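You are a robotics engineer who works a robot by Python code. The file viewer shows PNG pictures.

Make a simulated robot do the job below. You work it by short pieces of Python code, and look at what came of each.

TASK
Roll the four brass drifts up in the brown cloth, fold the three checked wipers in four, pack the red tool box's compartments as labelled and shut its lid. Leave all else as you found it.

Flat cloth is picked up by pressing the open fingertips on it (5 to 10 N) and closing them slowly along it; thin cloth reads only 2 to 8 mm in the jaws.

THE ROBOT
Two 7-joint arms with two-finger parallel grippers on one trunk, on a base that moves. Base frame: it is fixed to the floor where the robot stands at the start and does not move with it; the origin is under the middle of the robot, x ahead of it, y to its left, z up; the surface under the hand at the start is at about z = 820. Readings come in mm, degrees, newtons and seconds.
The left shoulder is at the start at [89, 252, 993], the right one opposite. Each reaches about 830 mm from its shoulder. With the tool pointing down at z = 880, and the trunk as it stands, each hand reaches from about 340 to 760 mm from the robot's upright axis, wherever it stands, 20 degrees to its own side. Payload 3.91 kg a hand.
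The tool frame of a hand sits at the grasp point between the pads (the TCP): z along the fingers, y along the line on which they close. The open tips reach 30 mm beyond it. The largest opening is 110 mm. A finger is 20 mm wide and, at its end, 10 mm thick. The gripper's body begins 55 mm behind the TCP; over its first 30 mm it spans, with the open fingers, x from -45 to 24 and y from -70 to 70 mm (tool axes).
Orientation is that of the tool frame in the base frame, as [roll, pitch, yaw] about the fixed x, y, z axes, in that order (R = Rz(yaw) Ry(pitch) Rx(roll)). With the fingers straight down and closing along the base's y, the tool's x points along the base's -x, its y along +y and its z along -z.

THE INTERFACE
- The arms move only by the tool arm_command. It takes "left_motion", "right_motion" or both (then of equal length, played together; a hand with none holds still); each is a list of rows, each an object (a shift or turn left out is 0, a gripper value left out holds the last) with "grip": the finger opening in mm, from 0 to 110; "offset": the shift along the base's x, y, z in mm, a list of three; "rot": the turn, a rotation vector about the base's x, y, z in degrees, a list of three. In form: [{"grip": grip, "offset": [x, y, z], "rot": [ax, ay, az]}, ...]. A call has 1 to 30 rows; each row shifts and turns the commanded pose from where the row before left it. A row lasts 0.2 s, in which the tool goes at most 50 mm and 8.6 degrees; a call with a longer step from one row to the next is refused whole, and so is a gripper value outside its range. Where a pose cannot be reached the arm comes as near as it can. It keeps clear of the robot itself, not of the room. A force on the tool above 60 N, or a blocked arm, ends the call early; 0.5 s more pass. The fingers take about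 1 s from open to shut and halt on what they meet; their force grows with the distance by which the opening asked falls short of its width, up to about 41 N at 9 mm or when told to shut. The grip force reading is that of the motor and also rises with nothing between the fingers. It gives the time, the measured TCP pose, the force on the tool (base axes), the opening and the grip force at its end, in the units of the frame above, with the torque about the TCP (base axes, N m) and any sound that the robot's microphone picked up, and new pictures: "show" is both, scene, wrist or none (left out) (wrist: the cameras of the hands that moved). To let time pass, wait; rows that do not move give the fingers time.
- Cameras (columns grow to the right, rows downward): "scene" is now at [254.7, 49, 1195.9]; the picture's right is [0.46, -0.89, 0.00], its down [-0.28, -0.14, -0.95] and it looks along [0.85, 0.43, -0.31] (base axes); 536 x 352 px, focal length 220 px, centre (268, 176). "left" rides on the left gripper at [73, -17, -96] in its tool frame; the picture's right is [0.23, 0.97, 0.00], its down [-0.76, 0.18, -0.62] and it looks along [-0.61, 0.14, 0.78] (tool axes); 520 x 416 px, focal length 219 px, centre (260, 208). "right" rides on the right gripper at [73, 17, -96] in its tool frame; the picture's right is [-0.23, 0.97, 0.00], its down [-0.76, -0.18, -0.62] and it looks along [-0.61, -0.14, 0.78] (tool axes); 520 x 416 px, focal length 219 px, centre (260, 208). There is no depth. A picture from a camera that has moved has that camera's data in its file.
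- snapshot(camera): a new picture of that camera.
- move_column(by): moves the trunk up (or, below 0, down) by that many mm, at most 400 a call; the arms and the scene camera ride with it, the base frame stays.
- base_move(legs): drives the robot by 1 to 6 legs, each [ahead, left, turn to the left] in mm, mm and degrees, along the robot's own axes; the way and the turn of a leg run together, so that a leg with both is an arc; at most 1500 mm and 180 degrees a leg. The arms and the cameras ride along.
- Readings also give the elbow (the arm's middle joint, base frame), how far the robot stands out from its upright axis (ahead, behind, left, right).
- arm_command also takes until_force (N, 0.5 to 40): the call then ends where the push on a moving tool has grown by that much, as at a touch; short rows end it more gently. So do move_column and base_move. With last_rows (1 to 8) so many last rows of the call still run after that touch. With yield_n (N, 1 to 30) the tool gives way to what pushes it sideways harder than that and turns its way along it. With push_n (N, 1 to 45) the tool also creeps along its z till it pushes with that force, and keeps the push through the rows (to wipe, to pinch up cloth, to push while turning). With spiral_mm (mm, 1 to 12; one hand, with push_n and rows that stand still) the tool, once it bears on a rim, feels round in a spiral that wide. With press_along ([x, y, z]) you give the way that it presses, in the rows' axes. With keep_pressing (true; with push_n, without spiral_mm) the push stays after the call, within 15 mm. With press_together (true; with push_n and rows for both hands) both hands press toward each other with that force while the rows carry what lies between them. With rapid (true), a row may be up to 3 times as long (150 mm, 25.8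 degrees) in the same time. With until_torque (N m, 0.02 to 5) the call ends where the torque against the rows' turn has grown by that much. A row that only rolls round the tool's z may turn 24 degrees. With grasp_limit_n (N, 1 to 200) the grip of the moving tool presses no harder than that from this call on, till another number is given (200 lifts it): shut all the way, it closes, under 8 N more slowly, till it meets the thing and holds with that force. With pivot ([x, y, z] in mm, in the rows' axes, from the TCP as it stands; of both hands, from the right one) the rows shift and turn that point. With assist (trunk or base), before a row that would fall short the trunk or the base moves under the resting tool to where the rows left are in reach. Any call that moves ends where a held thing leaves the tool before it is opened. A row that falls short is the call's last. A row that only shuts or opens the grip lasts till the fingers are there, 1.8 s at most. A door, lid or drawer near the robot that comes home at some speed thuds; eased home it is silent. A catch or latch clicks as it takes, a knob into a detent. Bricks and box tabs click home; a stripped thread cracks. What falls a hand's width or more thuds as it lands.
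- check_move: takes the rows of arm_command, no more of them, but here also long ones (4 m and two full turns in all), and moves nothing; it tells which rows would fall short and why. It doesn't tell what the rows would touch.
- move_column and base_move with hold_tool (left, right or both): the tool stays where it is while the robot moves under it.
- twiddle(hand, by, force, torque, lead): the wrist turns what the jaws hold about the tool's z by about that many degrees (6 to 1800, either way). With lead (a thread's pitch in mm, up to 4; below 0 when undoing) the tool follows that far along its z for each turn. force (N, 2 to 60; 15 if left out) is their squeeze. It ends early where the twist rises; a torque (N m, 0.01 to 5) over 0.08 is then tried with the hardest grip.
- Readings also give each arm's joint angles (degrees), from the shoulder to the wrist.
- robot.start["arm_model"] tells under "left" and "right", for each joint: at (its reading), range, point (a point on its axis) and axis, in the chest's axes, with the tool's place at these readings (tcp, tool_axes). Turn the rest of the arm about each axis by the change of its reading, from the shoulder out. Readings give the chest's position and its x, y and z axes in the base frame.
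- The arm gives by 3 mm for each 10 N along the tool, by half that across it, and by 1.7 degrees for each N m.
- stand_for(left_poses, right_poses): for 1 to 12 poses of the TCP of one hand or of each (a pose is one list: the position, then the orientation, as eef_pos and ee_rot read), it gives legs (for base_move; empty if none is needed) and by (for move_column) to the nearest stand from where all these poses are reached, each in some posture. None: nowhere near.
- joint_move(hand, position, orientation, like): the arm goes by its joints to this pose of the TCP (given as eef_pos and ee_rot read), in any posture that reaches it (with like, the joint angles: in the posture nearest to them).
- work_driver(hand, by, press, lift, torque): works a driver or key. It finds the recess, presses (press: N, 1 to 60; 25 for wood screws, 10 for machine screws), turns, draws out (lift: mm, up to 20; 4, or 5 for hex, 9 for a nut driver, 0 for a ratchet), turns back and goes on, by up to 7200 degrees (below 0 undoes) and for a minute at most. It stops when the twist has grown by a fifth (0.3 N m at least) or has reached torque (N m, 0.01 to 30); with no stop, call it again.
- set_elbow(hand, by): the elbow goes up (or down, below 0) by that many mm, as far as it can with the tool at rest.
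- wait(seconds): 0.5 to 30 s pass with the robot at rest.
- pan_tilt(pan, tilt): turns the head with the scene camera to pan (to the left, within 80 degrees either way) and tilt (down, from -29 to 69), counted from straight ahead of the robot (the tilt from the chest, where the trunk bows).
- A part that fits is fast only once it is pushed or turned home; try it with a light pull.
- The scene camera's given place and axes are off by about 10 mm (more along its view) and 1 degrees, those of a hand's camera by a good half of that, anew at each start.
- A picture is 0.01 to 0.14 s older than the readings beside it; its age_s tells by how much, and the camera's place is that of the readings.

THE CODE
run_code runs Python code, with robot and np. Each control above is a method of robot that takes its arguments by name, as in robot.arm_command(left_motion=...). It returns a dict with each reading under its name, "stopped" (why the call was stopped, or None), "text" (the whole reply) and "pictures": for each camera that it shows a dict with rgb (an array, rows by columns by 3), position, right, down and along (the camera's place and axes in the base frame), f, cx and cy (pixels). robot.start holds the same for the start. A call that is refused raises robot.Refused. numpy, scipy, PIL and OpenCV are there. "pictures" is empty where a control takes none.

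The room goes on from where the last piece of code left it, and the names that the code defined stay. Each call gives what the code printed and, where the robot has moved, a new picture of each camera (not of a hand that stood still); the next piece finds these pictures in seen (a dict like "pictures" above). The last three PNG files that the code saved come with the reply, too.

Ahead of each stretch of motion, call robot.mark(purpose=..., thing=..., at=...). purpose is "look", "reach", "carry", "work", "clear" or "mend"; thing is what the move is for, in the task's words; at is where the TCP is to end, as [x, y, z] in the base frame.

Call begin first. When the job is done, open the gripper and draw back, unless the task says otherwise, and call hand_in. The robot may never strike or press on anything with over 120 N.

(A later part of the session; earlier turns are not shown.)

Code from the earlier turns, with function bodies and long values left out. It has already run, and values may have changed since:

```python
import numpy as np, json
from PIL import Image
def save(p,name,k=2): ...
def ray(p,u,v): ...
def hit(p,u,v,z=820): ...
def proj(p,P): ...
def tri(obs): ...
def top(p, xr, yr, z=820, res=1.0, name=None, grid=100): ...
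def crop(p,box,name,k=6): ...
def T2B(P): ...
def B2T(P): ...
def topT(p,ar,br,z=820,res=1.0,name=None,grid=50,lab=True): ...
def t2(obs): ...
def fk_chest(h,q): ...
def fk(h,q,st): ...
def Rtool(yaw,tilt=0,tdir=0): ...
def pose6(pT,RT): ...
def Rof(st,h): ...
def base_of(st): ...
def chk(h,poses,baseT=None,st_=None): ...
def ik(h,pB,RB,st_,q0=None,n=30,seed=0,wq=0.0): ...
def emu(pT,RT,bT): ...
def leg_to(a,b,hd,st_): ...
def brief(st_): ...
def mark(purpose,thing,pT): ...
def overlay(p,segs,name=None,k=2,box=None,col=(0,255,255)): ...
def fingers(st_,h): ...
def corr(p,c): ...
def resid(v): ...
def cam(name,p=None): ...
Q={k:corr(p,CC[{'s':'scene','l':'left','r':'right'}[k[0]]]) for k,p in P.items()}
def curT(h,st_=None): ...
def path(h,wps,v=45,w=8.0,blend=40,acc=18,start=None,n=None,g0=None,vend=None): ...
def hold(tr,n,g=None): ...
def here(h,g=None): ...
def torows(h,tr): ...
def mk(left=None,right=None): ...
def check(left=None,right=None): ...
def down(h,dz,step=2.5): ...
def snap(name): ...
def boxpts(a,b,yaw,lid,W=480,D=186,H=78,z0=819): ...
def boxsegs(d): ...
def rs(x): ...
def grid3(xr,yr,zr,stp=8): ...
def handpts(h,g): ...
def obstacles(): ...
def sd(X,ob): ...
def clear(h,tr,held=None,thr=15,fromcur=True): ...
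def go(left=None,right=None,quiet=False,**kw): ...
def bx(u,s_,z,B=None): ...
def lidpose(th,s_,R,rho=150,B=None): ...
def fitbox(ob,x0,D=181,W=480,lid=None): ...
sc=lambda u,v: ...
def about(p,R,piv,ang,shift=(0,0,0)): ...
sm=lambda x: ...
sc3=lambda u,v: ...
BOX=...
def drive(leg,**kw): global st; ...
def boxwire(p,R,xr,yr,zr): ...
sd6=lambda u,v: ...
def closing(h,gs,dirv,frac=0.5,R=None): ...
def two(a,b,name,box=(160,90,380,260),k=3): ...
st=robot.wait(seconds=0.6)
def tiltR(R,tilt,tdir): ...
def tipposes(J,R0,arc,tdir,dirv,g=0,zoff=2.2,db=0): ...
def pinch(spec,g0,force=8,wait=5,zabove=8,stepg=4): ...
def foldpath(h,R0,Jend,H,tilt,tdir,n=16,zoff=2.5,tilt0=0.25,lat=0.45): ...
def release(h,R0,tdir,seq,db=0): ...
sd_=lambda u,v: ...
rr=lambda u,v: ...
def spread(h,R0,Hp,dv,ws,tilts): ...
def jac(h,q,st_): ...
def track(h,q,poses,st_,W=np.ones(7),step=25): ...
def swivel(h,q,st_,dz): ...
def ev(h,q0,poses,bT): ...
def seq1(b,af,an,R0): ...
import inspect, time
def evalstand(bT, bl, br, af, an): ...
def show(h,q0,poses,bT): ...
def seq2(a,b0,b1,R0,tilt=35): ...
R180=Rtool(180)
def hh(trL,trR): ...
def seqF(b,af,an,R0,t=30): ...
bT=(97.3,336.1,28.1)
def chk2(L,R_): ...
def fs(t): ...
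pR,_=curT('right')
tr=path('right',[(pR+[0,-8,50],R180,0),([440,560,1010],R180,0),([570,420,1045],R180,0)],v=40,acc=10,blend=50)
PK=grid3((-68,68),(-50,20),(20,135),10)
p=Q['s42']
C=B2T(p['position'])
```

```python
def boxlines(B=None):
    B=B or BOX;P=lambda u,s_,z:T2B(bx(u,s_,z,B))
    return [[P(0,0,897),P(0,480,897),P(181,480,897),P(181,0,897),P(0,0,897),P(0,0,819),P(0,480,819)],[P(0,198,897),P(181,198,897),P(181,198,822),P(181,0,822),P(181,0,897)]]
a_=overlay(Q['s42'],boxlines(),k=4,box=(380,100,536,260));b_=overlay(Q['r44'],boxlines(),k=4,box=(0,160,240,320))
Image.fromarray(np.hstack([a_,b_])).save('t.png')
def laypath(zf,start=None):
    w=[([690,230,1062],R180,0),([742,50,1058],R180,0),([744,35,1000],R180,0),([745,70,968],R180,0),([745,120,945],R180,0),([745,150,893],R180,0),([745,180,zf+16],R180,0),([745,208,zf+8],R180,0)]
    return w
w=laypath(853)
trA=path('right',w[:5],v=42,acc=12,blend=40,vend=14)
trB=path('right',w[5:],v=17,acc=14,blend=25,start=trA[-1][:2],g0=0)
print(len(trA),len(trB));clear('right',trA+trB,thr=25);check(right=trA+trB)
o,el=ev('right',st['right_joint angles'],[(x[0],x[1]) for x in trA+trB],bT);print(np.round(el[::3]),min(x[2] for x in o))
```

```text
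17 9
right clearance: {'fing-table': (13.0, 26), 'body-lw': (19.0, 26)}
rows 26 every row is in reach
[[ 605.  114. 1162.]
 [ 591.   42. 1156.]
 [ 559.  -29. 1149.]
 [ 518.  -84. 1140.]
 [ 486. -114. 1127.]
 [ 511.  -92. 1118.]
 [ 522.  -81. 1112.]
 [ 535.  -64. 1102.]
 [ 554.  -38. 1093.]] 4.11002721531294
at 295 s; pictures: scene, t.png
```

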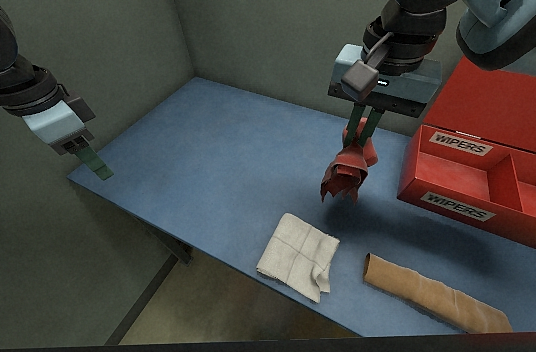

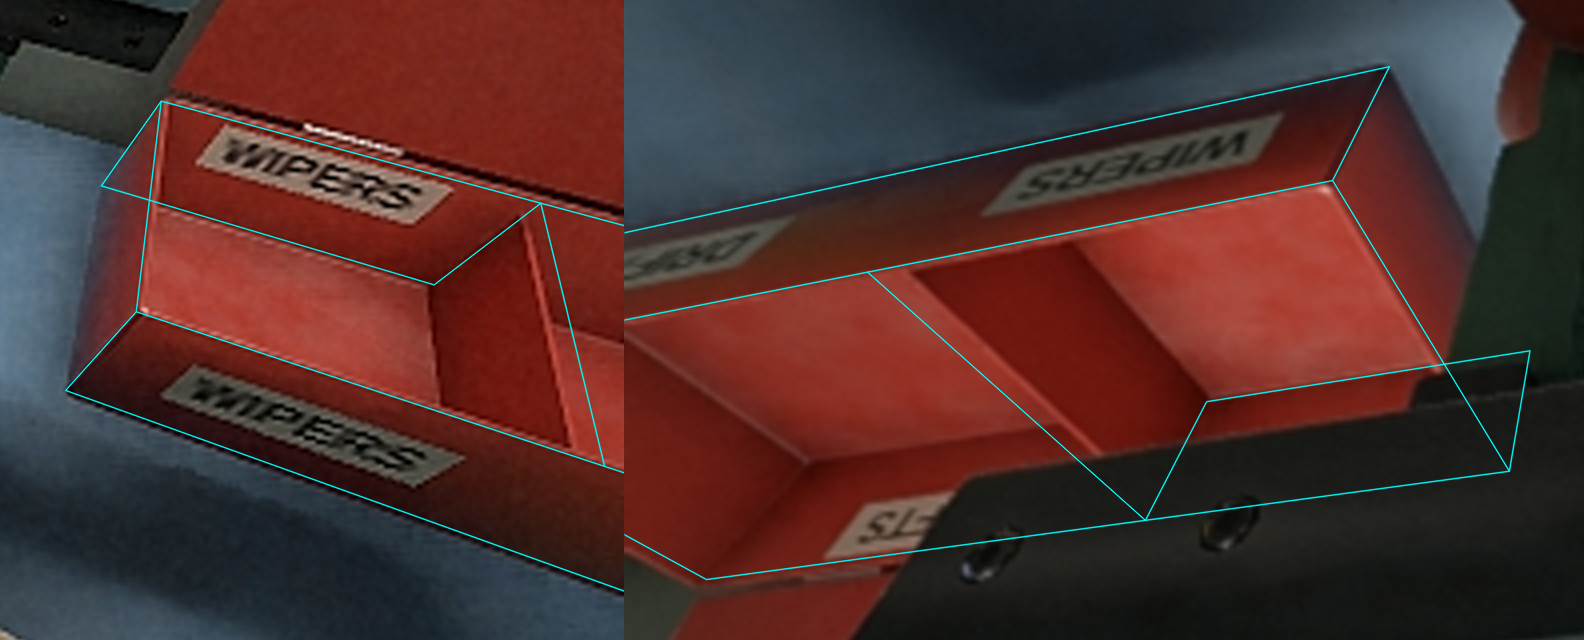

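```python
w=[([690,230,1062],R180,0),([742,55,1052],R180,0),([744,40,995],R180,0),([745,72,962],R180,0),([745,122,935],R180,0)]
trA=path('right',w,v=42,acc=10,blend=40)
clear('right',trA,thr=20)
if check(right=trA):
    go(right=trA)
    Q['r45']=snap('right');Q['s43']=snap('scene')
    crop(Q['s43'],(380,90,536,260),'s.png',5);crop(Q['r45'],(60,20,440,260),'t.png',3)
```

```text
right clearance: {'fing-div': (19.9, 16)}
rows 18 every row is in reach
t=298.9 stopped=None
left: T=[369.9 819.4 989.6] x=[-0.97, 0.26, 0.0] z=[-0.0, -0.0, -1.0] F=[-0.2  0.3  0. ] M=[-0.03, -0.04, 0.0] w=61.4 gf=0.1 q=[130.7, 59.8, -93.7, 111.9, 98.4, -94.2, 9.3] elb=[  79.3  917.2 1154. ]
right: T=[745.  122.5 934.9] x=[-1.0, 0.0, -0.01] z=[0.01, -0.0, -1.0] F=[ 0.1 -0.3  0.2] M=[0.02, 0.03, -0.02] w=8.2 gf=40.2 q=[113.8, 77.1, -82.7, 97.8, 89.1, -92.6, 48.9] elb=[ 518.9  -88.3 1110.9]
baseT=[ 97.6 335.8] hd=28.1 chestz=1125.0
right joints allow a turn about the tool's z of: [120.0, -220.0]
stops so far: 2, the hardest at 76 N
at 299 s; pictures: scene, right, s.png, t.png
```

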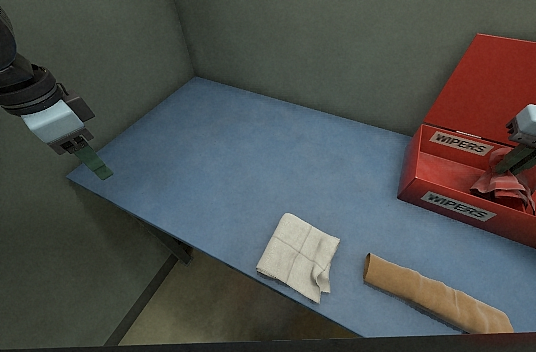

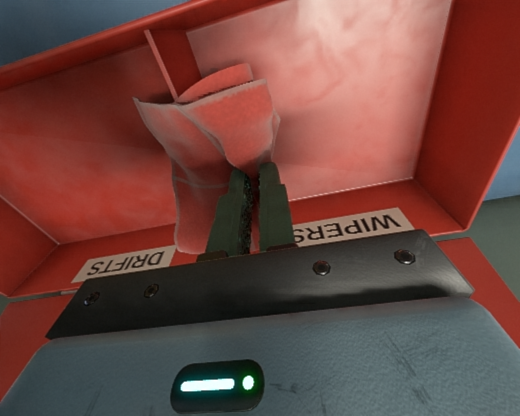

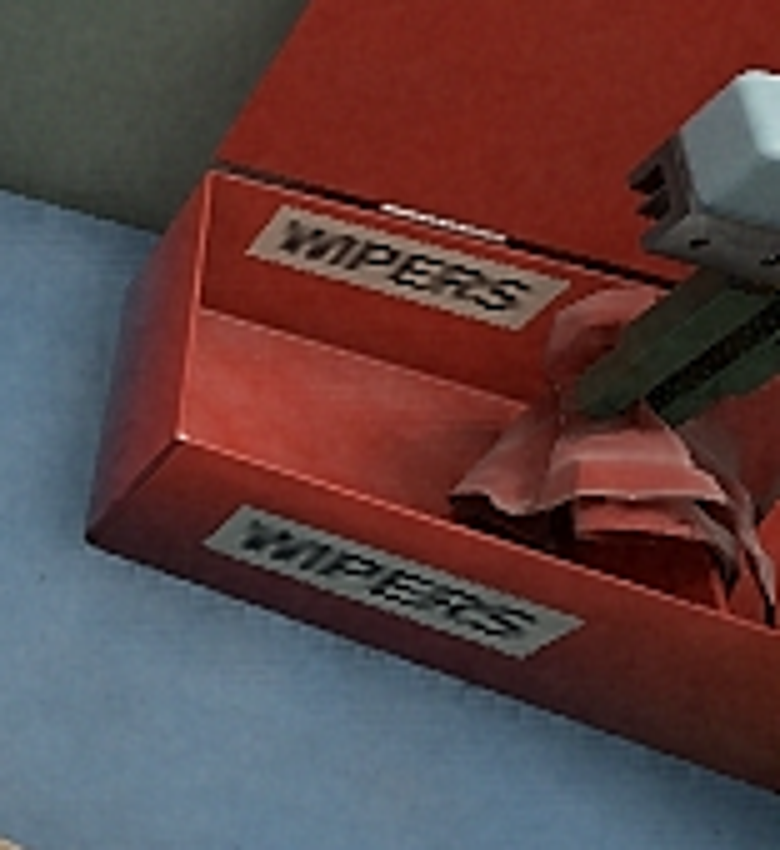

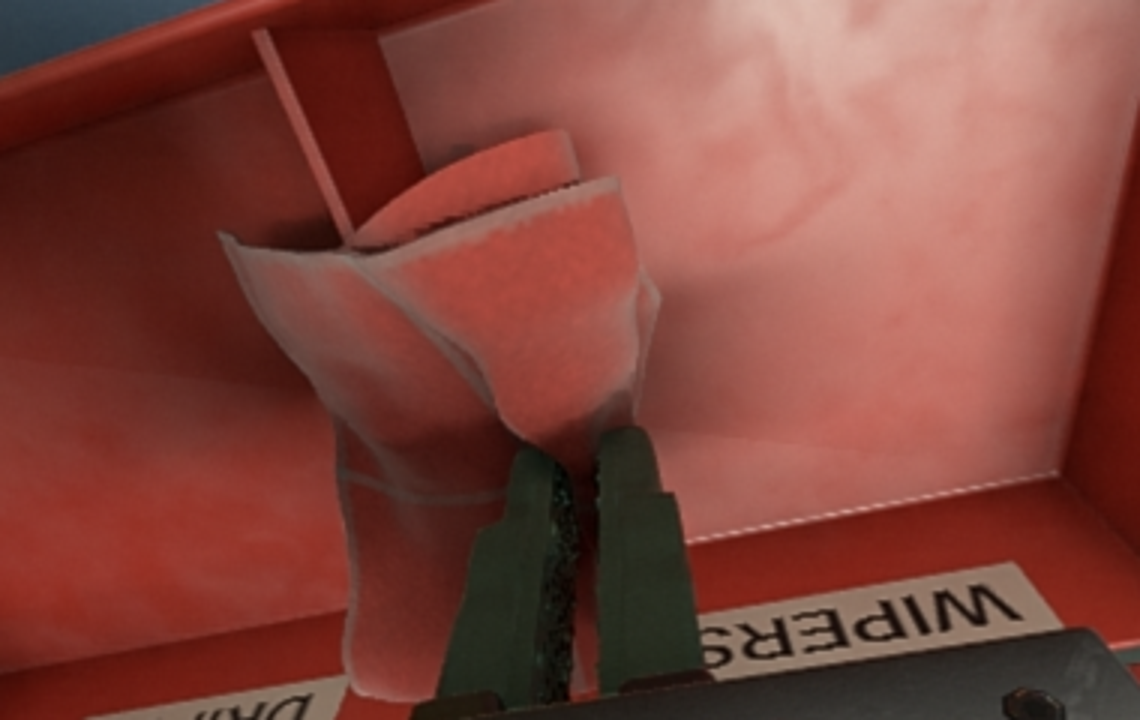

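```python
ps,pr=Q['s43'],Q['r45']
def T3(obs):
    r_=tri(obs);return r_
for nm,us,ur in [('lead',(471,189),(280,119.3)),('creaseTop',(380+560/5,90+492/5),(60+617/3,20+180/3)),('inner',(380+575/5,90+530/5),(60+565/3,20+132/3))]:
    r_=tri([(ps,*us),(pr,*ur)]);print(nm,r_, B2T(r_[0]) if isinstance(r_,tuple) else B2T(r_))
crop(ps,(455,140,536,225),'s.png',12);crop(pr,(200,50,320,190),'t.png',7)
```

```text
lead (array([631.6, 390.2, 847.2]), [array([-0.2, -0.3]), array([-0.7, -0.5])]) [728.2 144.3 847.2]
creaseTop (array([598.2, 374.6, 898.6]), [array([0.6, 0.5]), array([2.1, 1.1])]) [691.5 141.4 898.6]
inner (array([592.7, 363.4, 891.3]), [array([0., 0.]), array([0.2, 0.1])]) [682.4 132.9 891.3]
at 299 s; pictures: s.png, t.png
```

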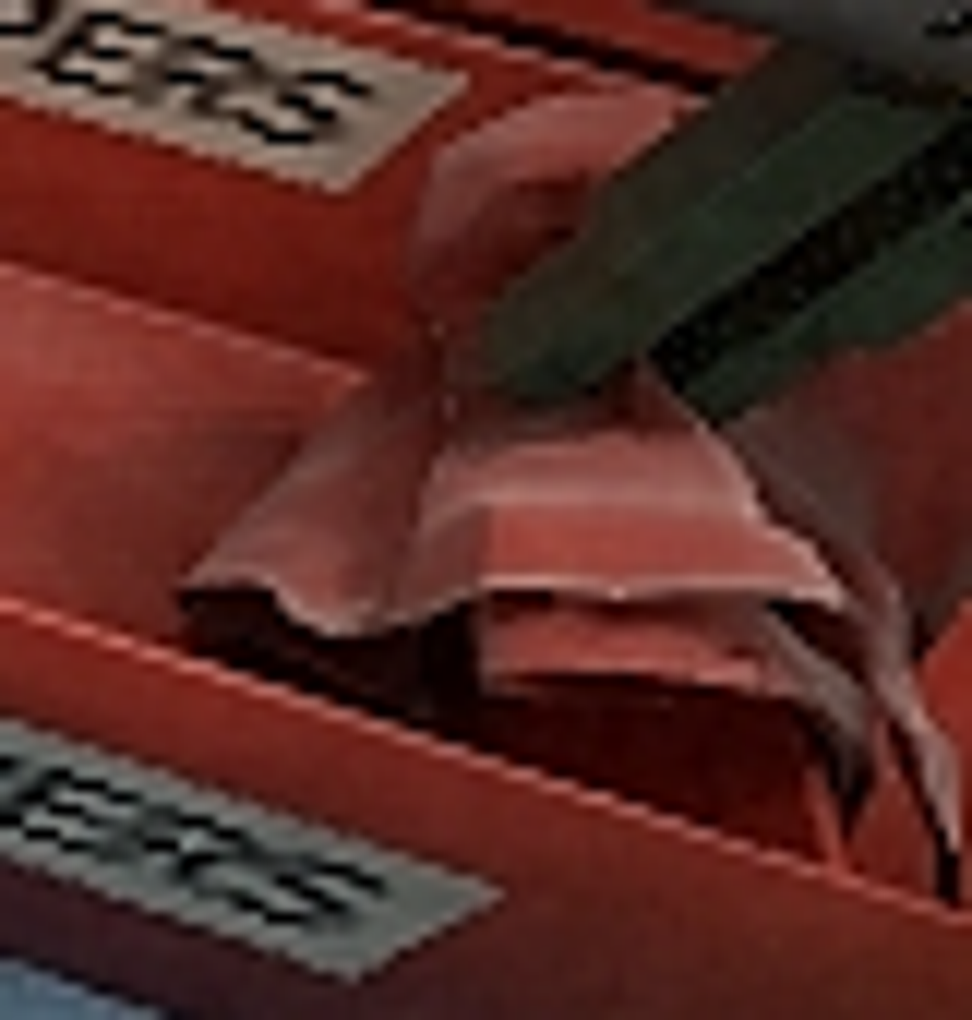

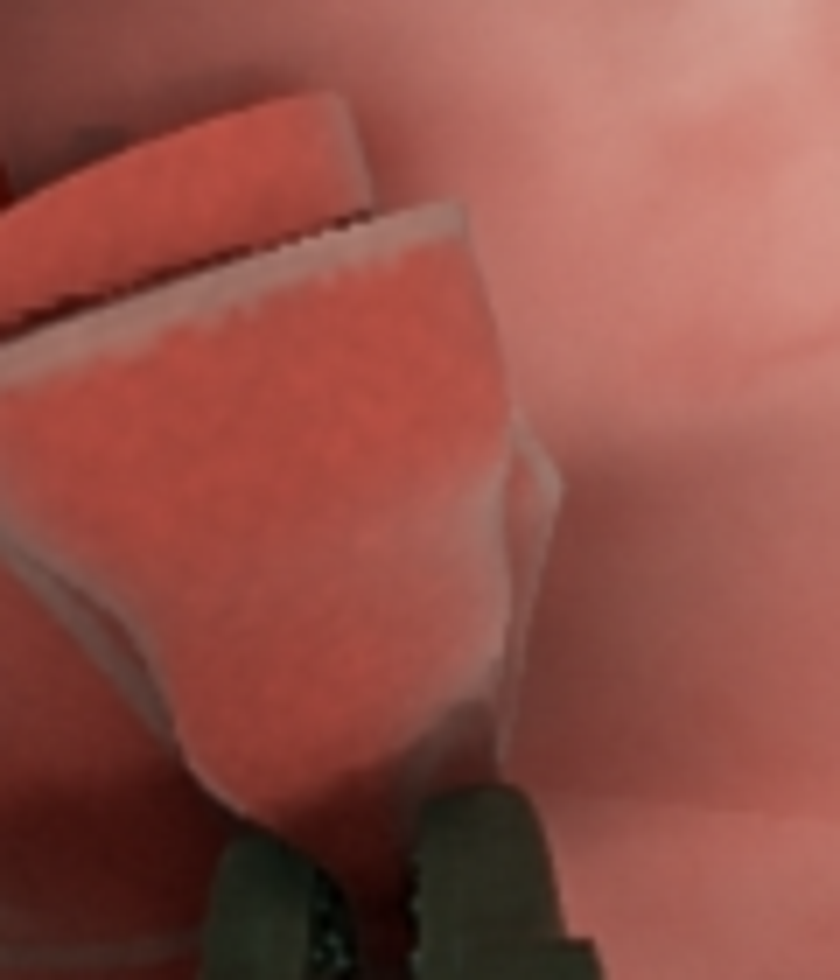

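```python
w=[([745,165,925],R180,0),([745,198,897],R180,0),([745,212,872],R180,0),([745,218,864],R180,0)]
trB=path('right',w,v=17,acc=9,blend=20)
clear('right',trB,thr=25)
if check(right=trB):
    go(right=trB)
    Q['r46']=snap('right');Q['s44']=snap('scene')
    crop(Q['s44'],(380,90,536,260),'s.png',5);crop(Q['r46'],(20,0,440,260),'t.png',3)
    topT(Q['r46'],(640,850),(60,300),z=828,res=0.35,grid=20,name='u.png')
```

```text
right clearance: {'fing-table': (16.0, 10), 'body-lw': (22.0, 10)}
rows 10 every row is in reach
t=301.5 stopped=None
left: T=[369.7 819.2 989.7] x=[-0.97, 0.26, 0.0] z=[-0.0, -0.0, -1.0] F=[-0.6  0.2  0.1] M=[0.0, -0.09, 0.0] w=61.4 gf=0.1 q=[130.8, 59.9, -93.6, 111.9, 98.5, -94.3, 9.3] elb=[  79.3  917.3 1153.1]
right: T=[745.2 218.1 863.2] x=[-1.0, -0.01, 0.0] z=[-0.0, -0.0, -1.0] F=[ 0.5 -0.1  0.3] M=[-0.02, 0.08, -0.01] w=8.2 gf=39.7 q=[110.1, 64.0, -88.9, 94.9, 85.7, -84.0, 58.9] elb=[ 563.8  -28.2 1089.1]
baseT=[ 97.5 335.8] hd=28.1 chestz=1123.9
right joints allow a turn about the tool's z of: [110.0, -230.0]
stops so far: 2, the hardest at 76 N
at 301 s; pictures: scene, right, s.png, t.png, u.png
```

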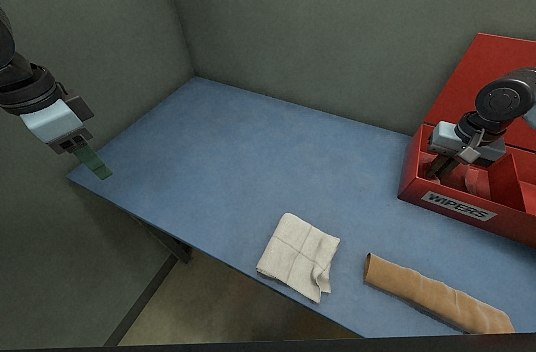

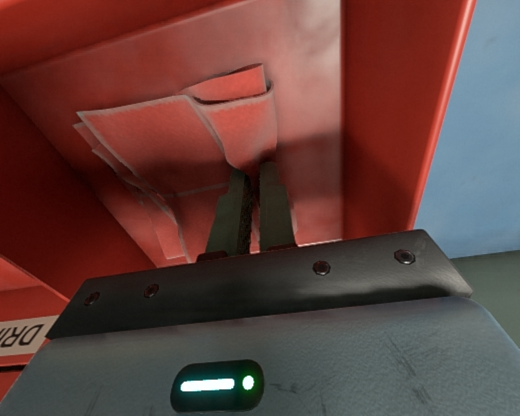

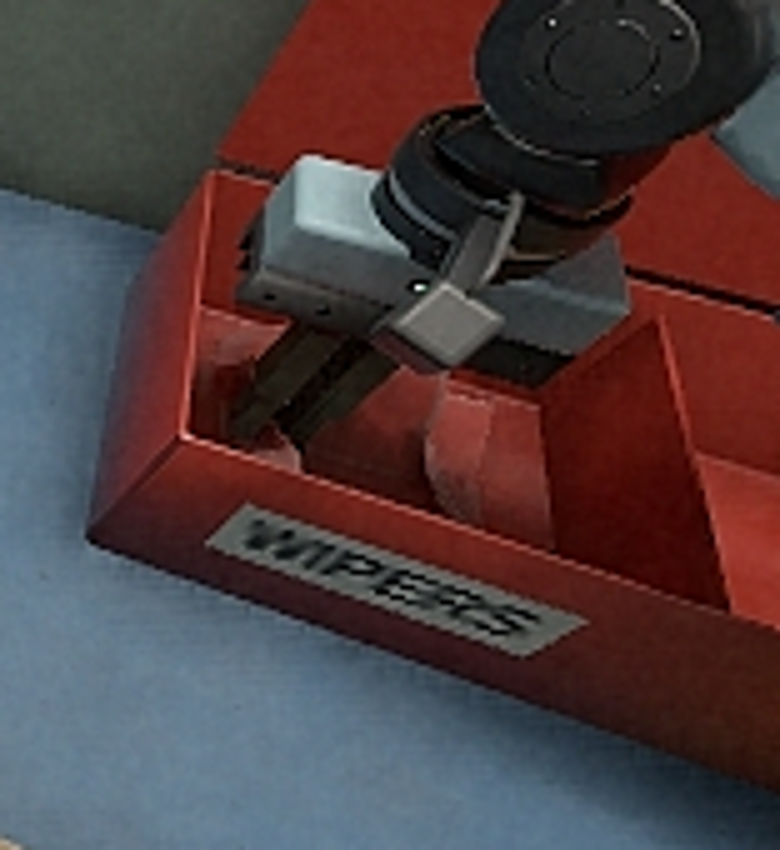

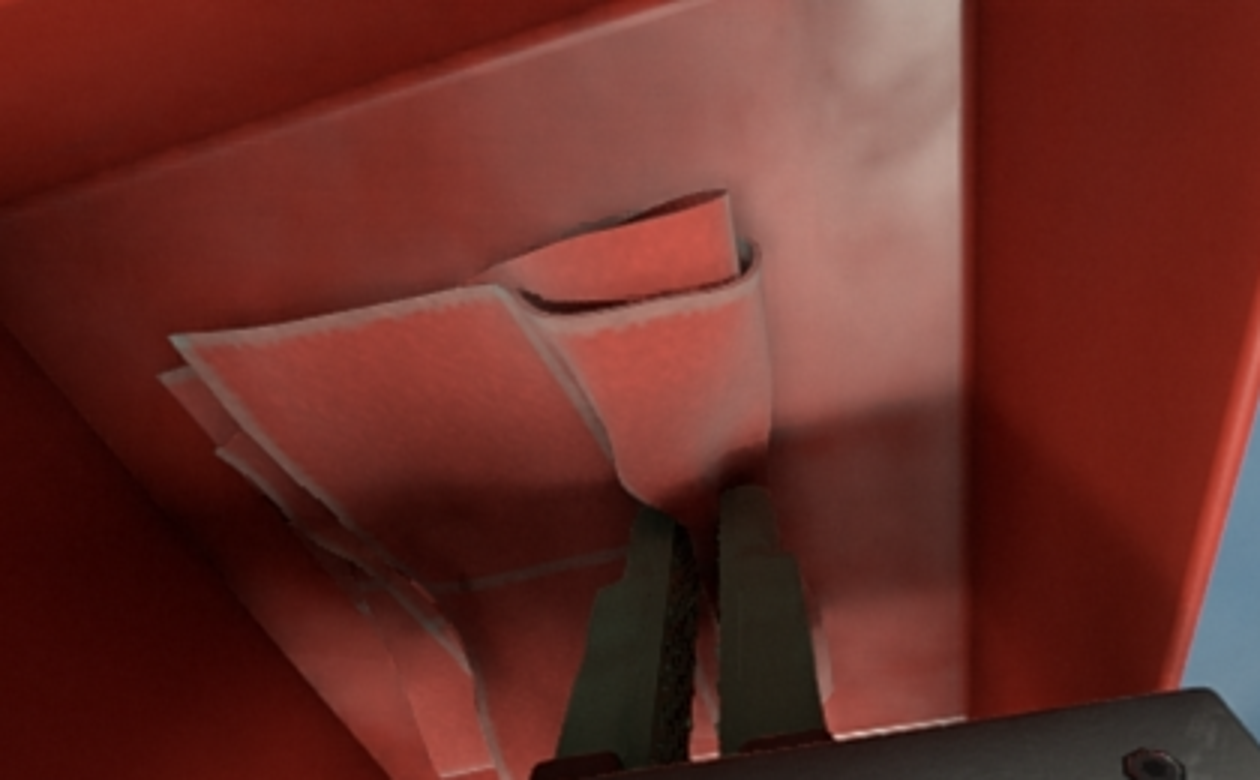

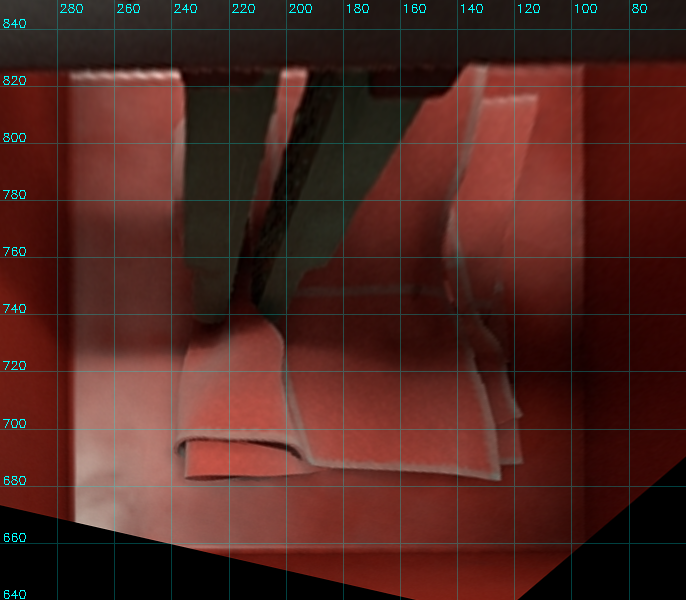

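```python
def letgo(h,R0,zc,w0,w1=36,force=3,db=-2):
    p,_=curT(h);q=np.array([p[0],p[1]+db,zc+3.])
    tr=[(q,R0,0)]*3
    for g in np.linspace(w0+5,w1,6): tr.append((q+[0,(g-w0)/2,0],R0,float(g)))
    return tr
tr=letgo('right',R180,856.5,8)
clear('right',tr,thr=25)
mark('clear','folded red wiper',[745,228,960])
go(right=tr,push_n=3)
pR,_=curT('right')
tr=path('right',[(pR+[0,0,25],R180,38),([735,235,960],R180,46)],v=35,acc=12)
clear('right',tr,thr=12)
go(right=tr)
Q['r47']=snap('right');Q['s45']=snap('scene')
crop(Q['s45'],(380,90,536,260),'s.png',5);crop(Q['r47'],(60,0,400,260),'t.png',3)
topT(Q['r47'],(640,850),(60,300),z=828,res=0.35,grid=20,name='u.png')
```

```text
right clearance: {'fing-lw': (12.8, 9), 'fing-table': (11.5, 1), 'body-lw': (17.5, 1)}
t=303.6 stopped=None
left: T=[369.8 819.4 989.6] x=[-0.97, 0.26, 0.0] z=[-0.0, -0.0, -1.0] F=[-0.7  0.2  0.2] M=[0.0, -0.1, 0.0] w=61.4 gf=0.0 q=[130.8, 59.9, -93.6, 111.9, 98.5, -94.3, 9.3] elb=[  79.3  917.3 1153.1]
right: T=[744.5 229.6 856.5] x=[-1.0, 0.01, 0.0] z=[-0.0, -0.01, -1.0] F=[ 0.4 -0.8  2.2] M=[-0.04, 0.03, 0.0] w=36.3 gf=0.7 q=[109.2, 62.3, -88.8, 94.5, 84.9, -83.5, 60.9] elb=[ 568.9  -20.5 1085. ]
baseT=[ 97.6 335.8] hd=28.1 chestz=1123.9
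right joints allow a turn about the tool's z of: [110.0, -230.0]
stops so far: 2, the hardest at 76 N
right clearance: {'fing-lw': (9.2, 3)}
t=305.2 stopped=None
left: T=[369.9 819.4 989.6] x=[-0.97, 0.26, 0.0] z=[-0.0, -0.0, -1.0] F=[-0.4  0.3  0.3] M=[-0.01, -0.07, 0.0] w=61.4 gf=0.0 q=[130.8, 59.9, -93.6, 111.9, 98.5, -94.3, 9.3] elb=[  79.3  917.3 1153.1]
right: T=[735.6 234.8 959. ] x=[-1.0, -0.0, -0.0] z=[0.0, 0.01, -1.0] F=[ 0.2 -0.1 -0.1] M=[-0.01, 0.03, -0.01] w=45.2 gf=0.0 q=[117.1, 63.3, -82.0, 97.8, 90.2, -96.0, 62.4] elb=[ 567.4  -24.3 1113. ]
baseT=[ 97.6 335.8] hd=28.1 chestz=1123.9
right joints allow a turn about the tool's z of: [110.0, -230.0]
stops so far: 2, the hardest at 76 N
at 305 s; pictures: scene, right, s.png, t.png, u.png
```

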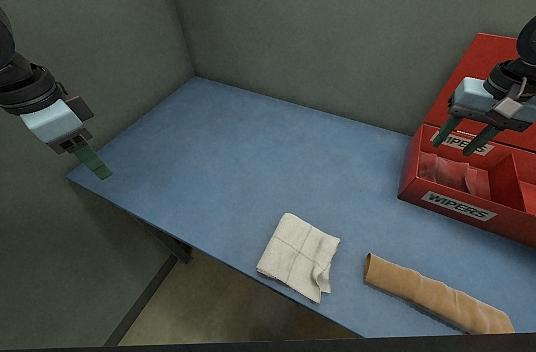

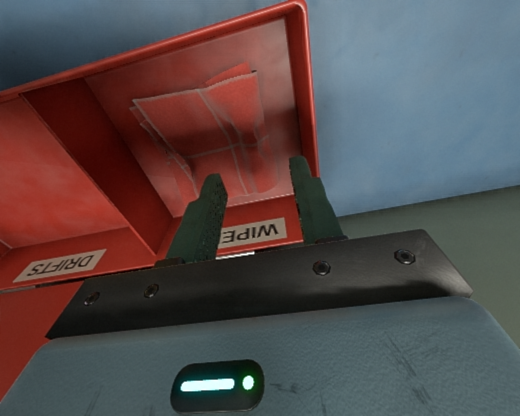

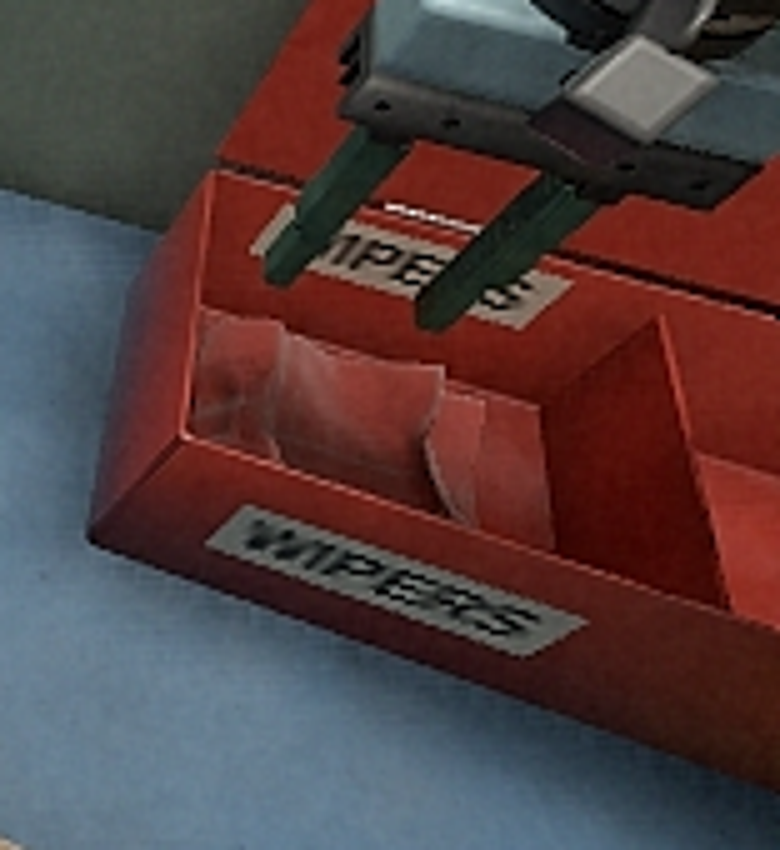

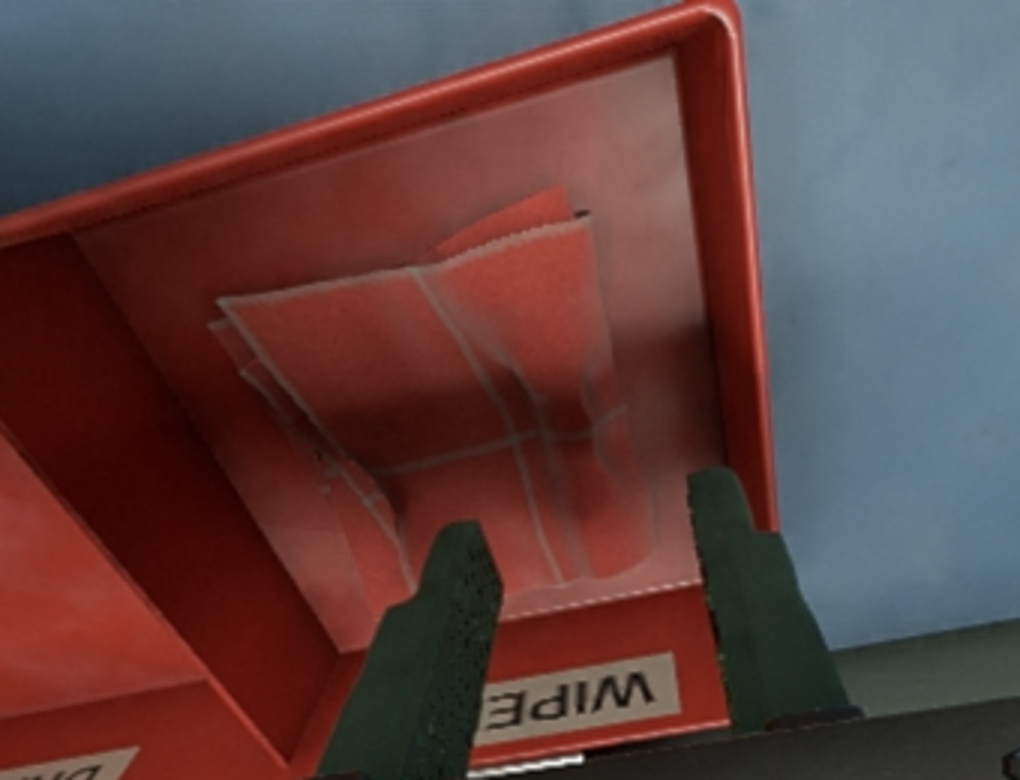

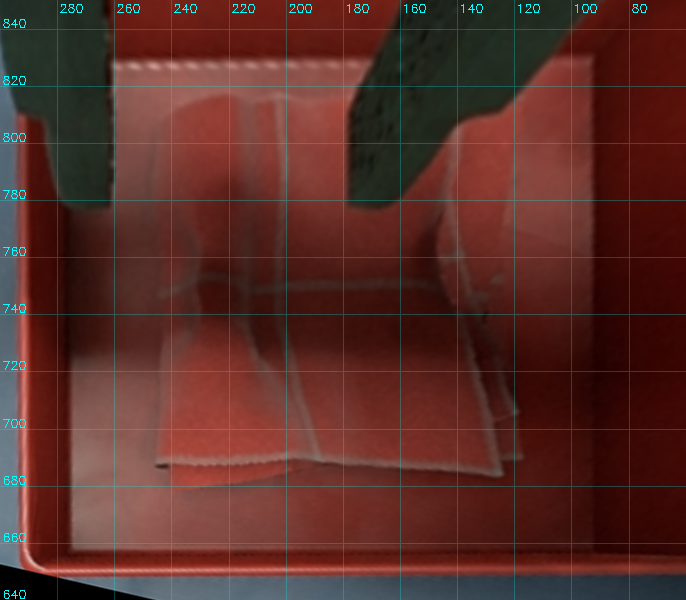

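```python
tr=path('right',[([620,320,965],R180,44),([445,460,915],R180,44),([434,471,878],R180,44)],v=45,acc=14)
clear('right',tr,thr=20)
if check(right=tr):
    mark('reach','folded white wiper',[434,471,853])
    go(right=tr)
    Q['r48']=snap('right');Q['s46']=snap('scene')
    a_=topT(Q['r48'],(345,515),(345,545),z=828,res=0.3,grid=10);b_=topT(Q['s46'],(345,515),(345,545),z=828,res=0.3,grid=20)
    Image.fromarray(np.hstack([a_,b_])).save('t.png')
```

```text
right clearance: {}
rows 13 every row is in reach
t=308.3 stopped=None
left: T=[370.  819.3 989.7] x=[-0.97, 0.26, 0.0] z=[-0.0, -0.0, -1.0] F=[-0.5  0.3  0.6] M=[-0.02, -0.07, 0.0] w=61.4 gf=0.0 q=[131.0, 59.9, -93.5, 112.0, 98.6, -94.4, 9.3] elb=[  79.1  917.3 1151.9]
right: T=[433.8 471.  877.7] x=[-1.0, -0.0, 0.0] z=[-0.0, 0.0, -1.0] F=[ 0.5 -0.2  0.2] M=[-0.01, 0.07, 0.01] w=45.2 gf=0.0 q=[112.0, 21.1, -92.0, 121.6, 82.3, -89.4, 128.7] elb=[ 602.5  212.2 1075. ]
baseT=[ 97.6 335.8] hd=28.1 chestz=1123.0
right joints allow a turn about the tool's z of: [40.0, -300.0]
stops so far: 2, the hardest at 76 N
at 308 s; pictures: scene, right, t.png
```

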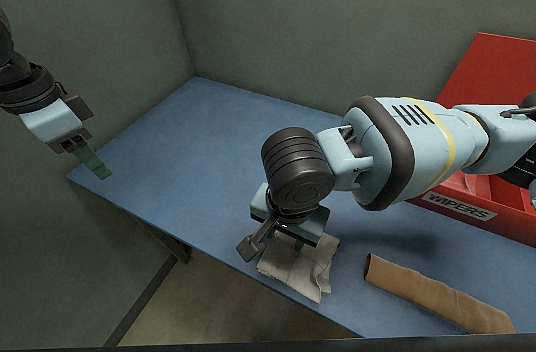

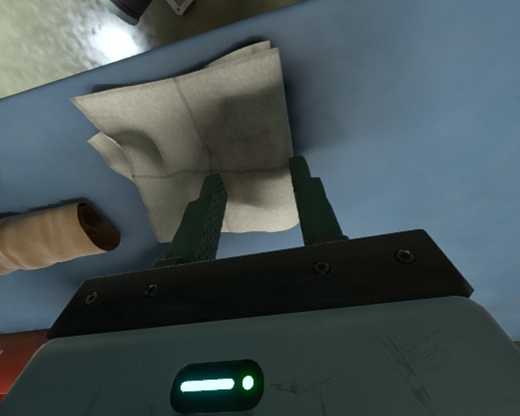

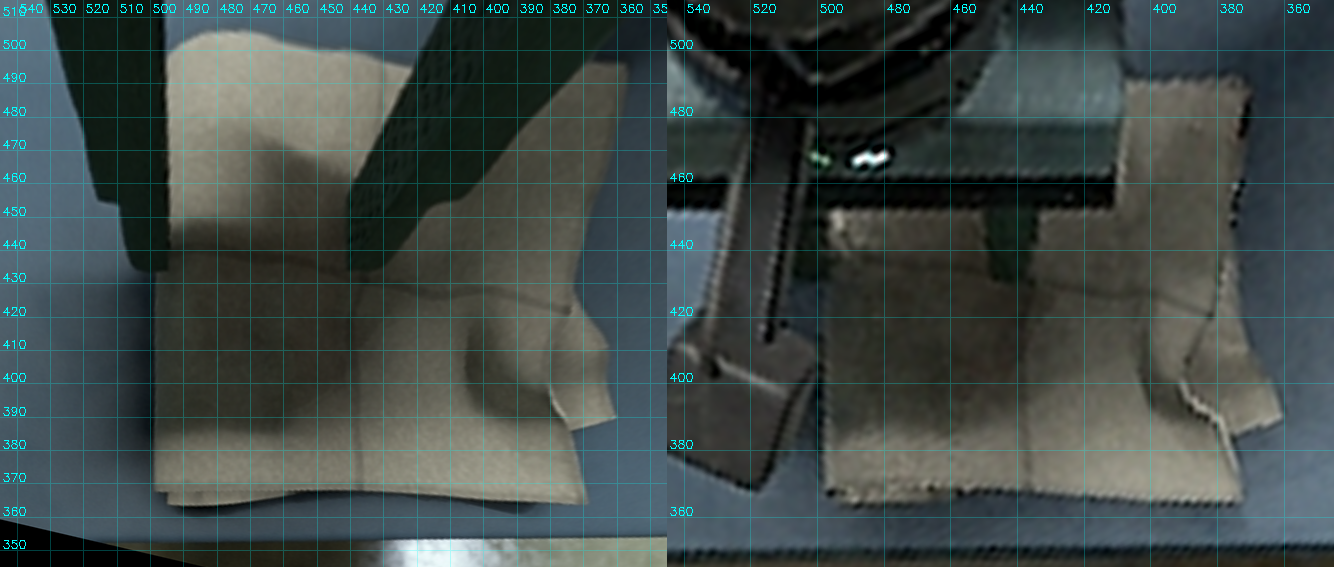

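```python
pinch({'right':((433,471),R180,(0,-1,0))},42,force=9,zabove=11)
Q['r49']=snap('right');crop(Q['r49'],(50,20,370,260),'t.png',3)
```

```text
t=312.2 stopped=None
left: T=[369.6 819.5 989.6] x=[-0.97, 0.26, 0.0] z=[-0.0, -0.0, -1.0] F=[-0.7  0.4  0.6] M=[-0.01, -0.11, 0.0] w=61.4 gf=0.0 q=[131.0, 59.9, -93.5, 112.0, 98.6, -94.4, 9.3] elb=[  79.1  917.3 1151.9]
right: T=[432.7 453.4 853. ] x=[-1.0, 0.0, 0.0] z=[0.0, 0.0, -1.0] F=[-0.4  2.5  8.6] M=[0.06, 0.07, 0.01] w=8.6 gf=15.8 q=[109.1, 23.8, -94.3, 124.3, 78.0, -88.1, 129.2] elb=[ 603.8  196.1 1058.1]
baseT=[ 97.6 335.8] hd=28.1 chestz=1123.0
right joints allow a turn about the tool's z of: [40.0, -300.0]
stops so far: 2, the hardest at 76 N
at 312 s; pictures: scene, right, t.png
```

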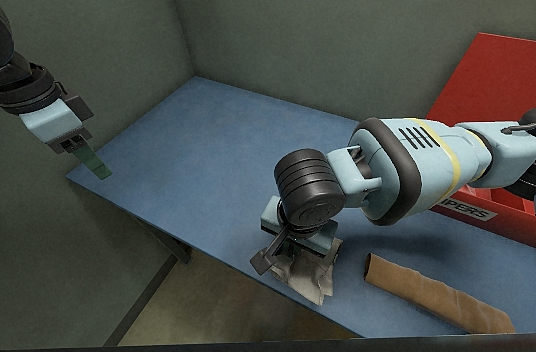

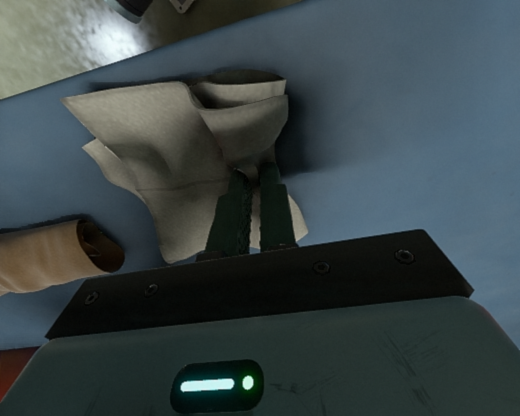

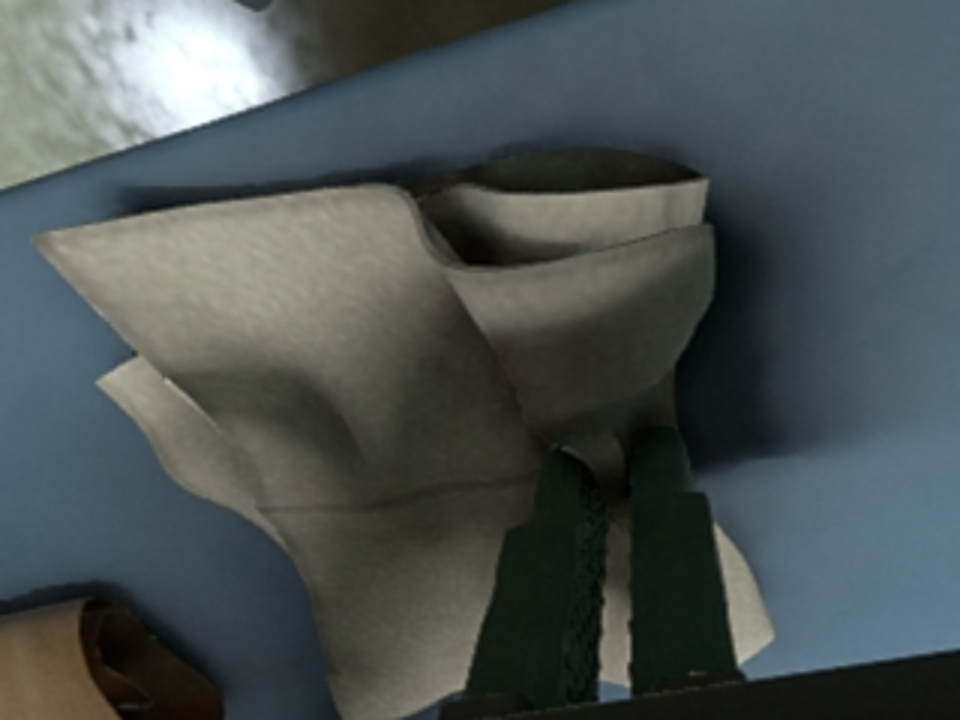

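```python
pR,_=curT('right')
tr=here('right',0)+path('right',[(pR+[0,-8,50],R180,0),([445,425,1005],R180,0),([560,360,1050],R180,0)],v=40,acc=10,blend=50)
clear('right',tr[6:],held=PK,fromcur=False)
if check(right=tr):
    mark('carry','folded white wiper',[745,208,860])
    go(right=tr)
    Q['r50']=snap('right');Q['s47']=snap('scene')
    crop(Q['s47'],(290,100,490,280),'s.png',5);crop(Q['r50'],(120,40,400,260),'t.png',3)
```

```text
right clearance: {}
rows 13 every row is in reach
t=315.3 stopped=None
left: T=[369.9 819.5 989.6] x=[-0.97, 0.26, 0.0] z=[-0.0, -0.0, -1.0] F=[-0.3  0.4  0.3] M=[-0.04, -0.06, 0.0] w=61.4 gf=0.0 q=[130.8, 59.9, -93.6, 111.9, 98.5, -94.3, 9.3] elb=[  79.3  917.2 1153.1]
right: T=[ 559.7  358.  1046.1] x=[-1.0, 0.0, -0.0] z=[0.0, -0.01, -1.0] F=[ 0.2 -0.3 -0.2] M=[0.03, 0.07, 0.02] w=6.9 gf=8.2 q=[128.5, 46.8, -78.9, 119.5, 105.2, -102.8, 103.2] elb=[ 598.9   62.3 1162. ]
baseT=[ 97.6 335.8] hd=28.1 chestz=1123.6
right joints allow a turn about the tool's z of: [70.0, -270.0]
stops so far: 2, the hardest at 76 N
at 316 s; pictures: scene, right, s.png, t.png
```

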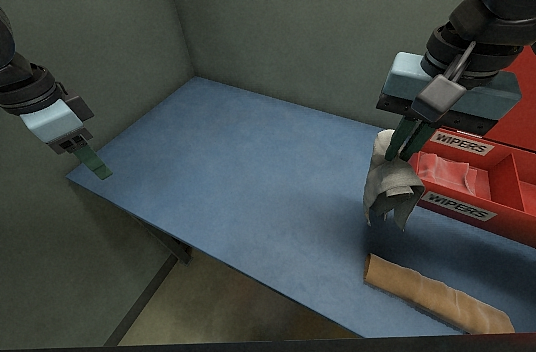

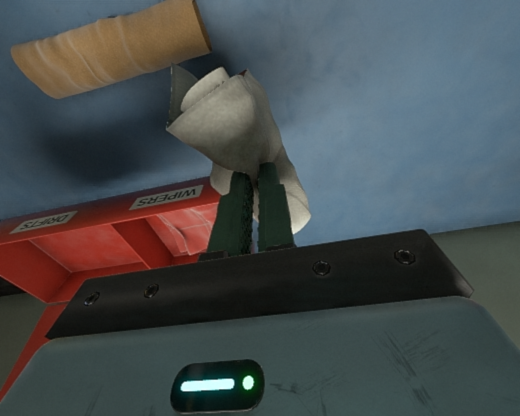

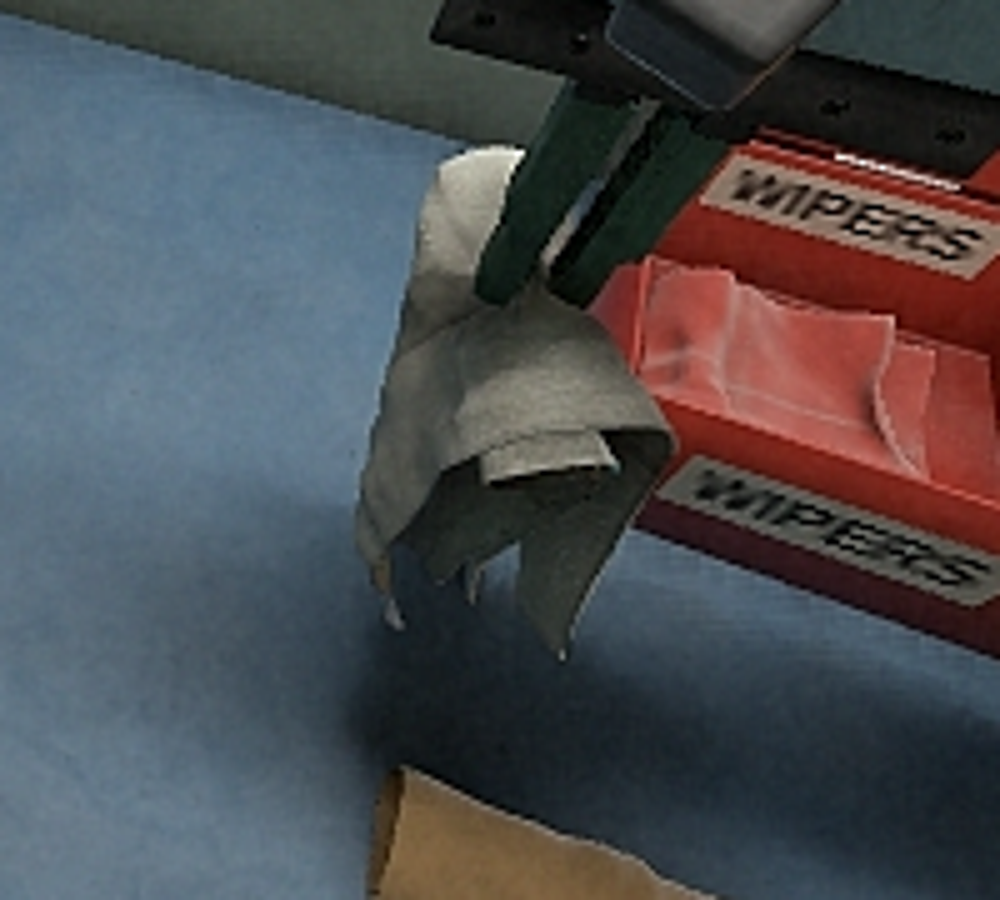

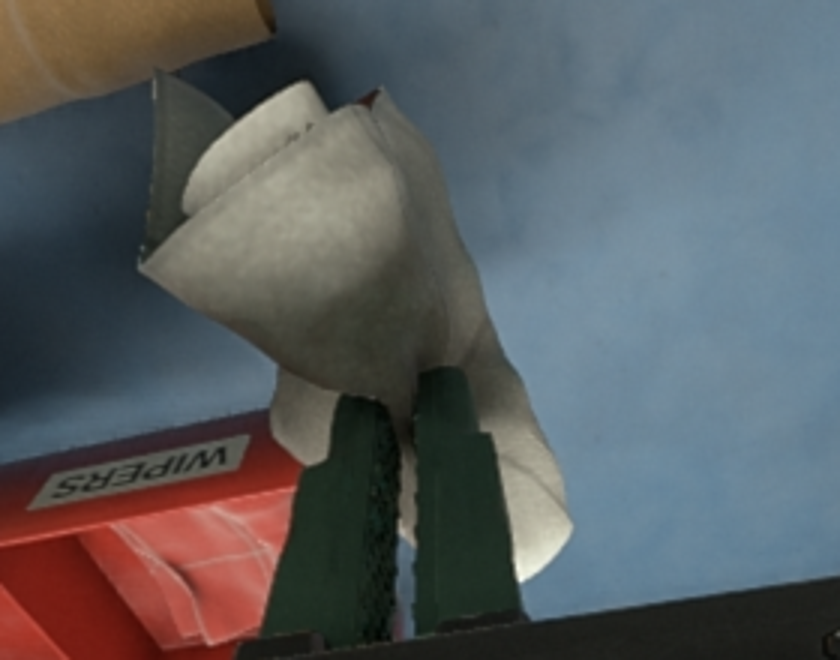

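```python
w=[([680,220,1066],R180,0),([742,25,1064],R180,0),([744,15,1000],R180,0),([745,72,972],R180,0),([745,102,942],R180,0),([745,135,928],R180,0)]
trA=path('right',w,v=42,acc=9,blend=35)
clear('right',trA,thr=20)
if check(right=trA):
    go(right=trA)
    Q['r51']=snap('right');Q['s48']=snap('scene')
    crop(Q['s48'],(400,110,536,240),'s.png',7);crop(Q['r51'],(60,20,440,260),'t.png',3)
```

```text
right clearance: {'fing-div': (19.1, 16)}
rows 19 every row is in reach
t=320.1 stopped=None
left: T=[369.9 819.2 989.6] x=[-0.97, 0.26, 0.0] z=[-0.0, -0.0, -1.0] F=[-0.4  0.7  0. ] M=[-0.07, -0.08, 0.0] w=61.4 gf=0.1 q=[130.8, 59.9, -93.6, 111.9, 98.5, -94.3, 9.3] elb=[  79.3  917.2 1153.1]
right: T=[745.2 135.3 928.1] x=[-1.0, -0.0, 0.0] z=[-0.0, -0.0, -1.0] F=[ 0.2 -0.4  0.3] M=[0.01, 0.05, 0.02] w=6.9 gf=7.9 q=[115.3, 75.4, -85.4, 97.6, 89.4, -91.6, 50.2] elb=[ 525.9  -81.1 1109.9]
baseT=[ 97.6 335.8] hd=28.1 chestz=1123.9
right joints allow a turn about the tool's z of: [120.0, -220.0]
stops so far: 2, the hardest at 76 N
at 320 s; pictures: scene, right, s.png, t.png
```

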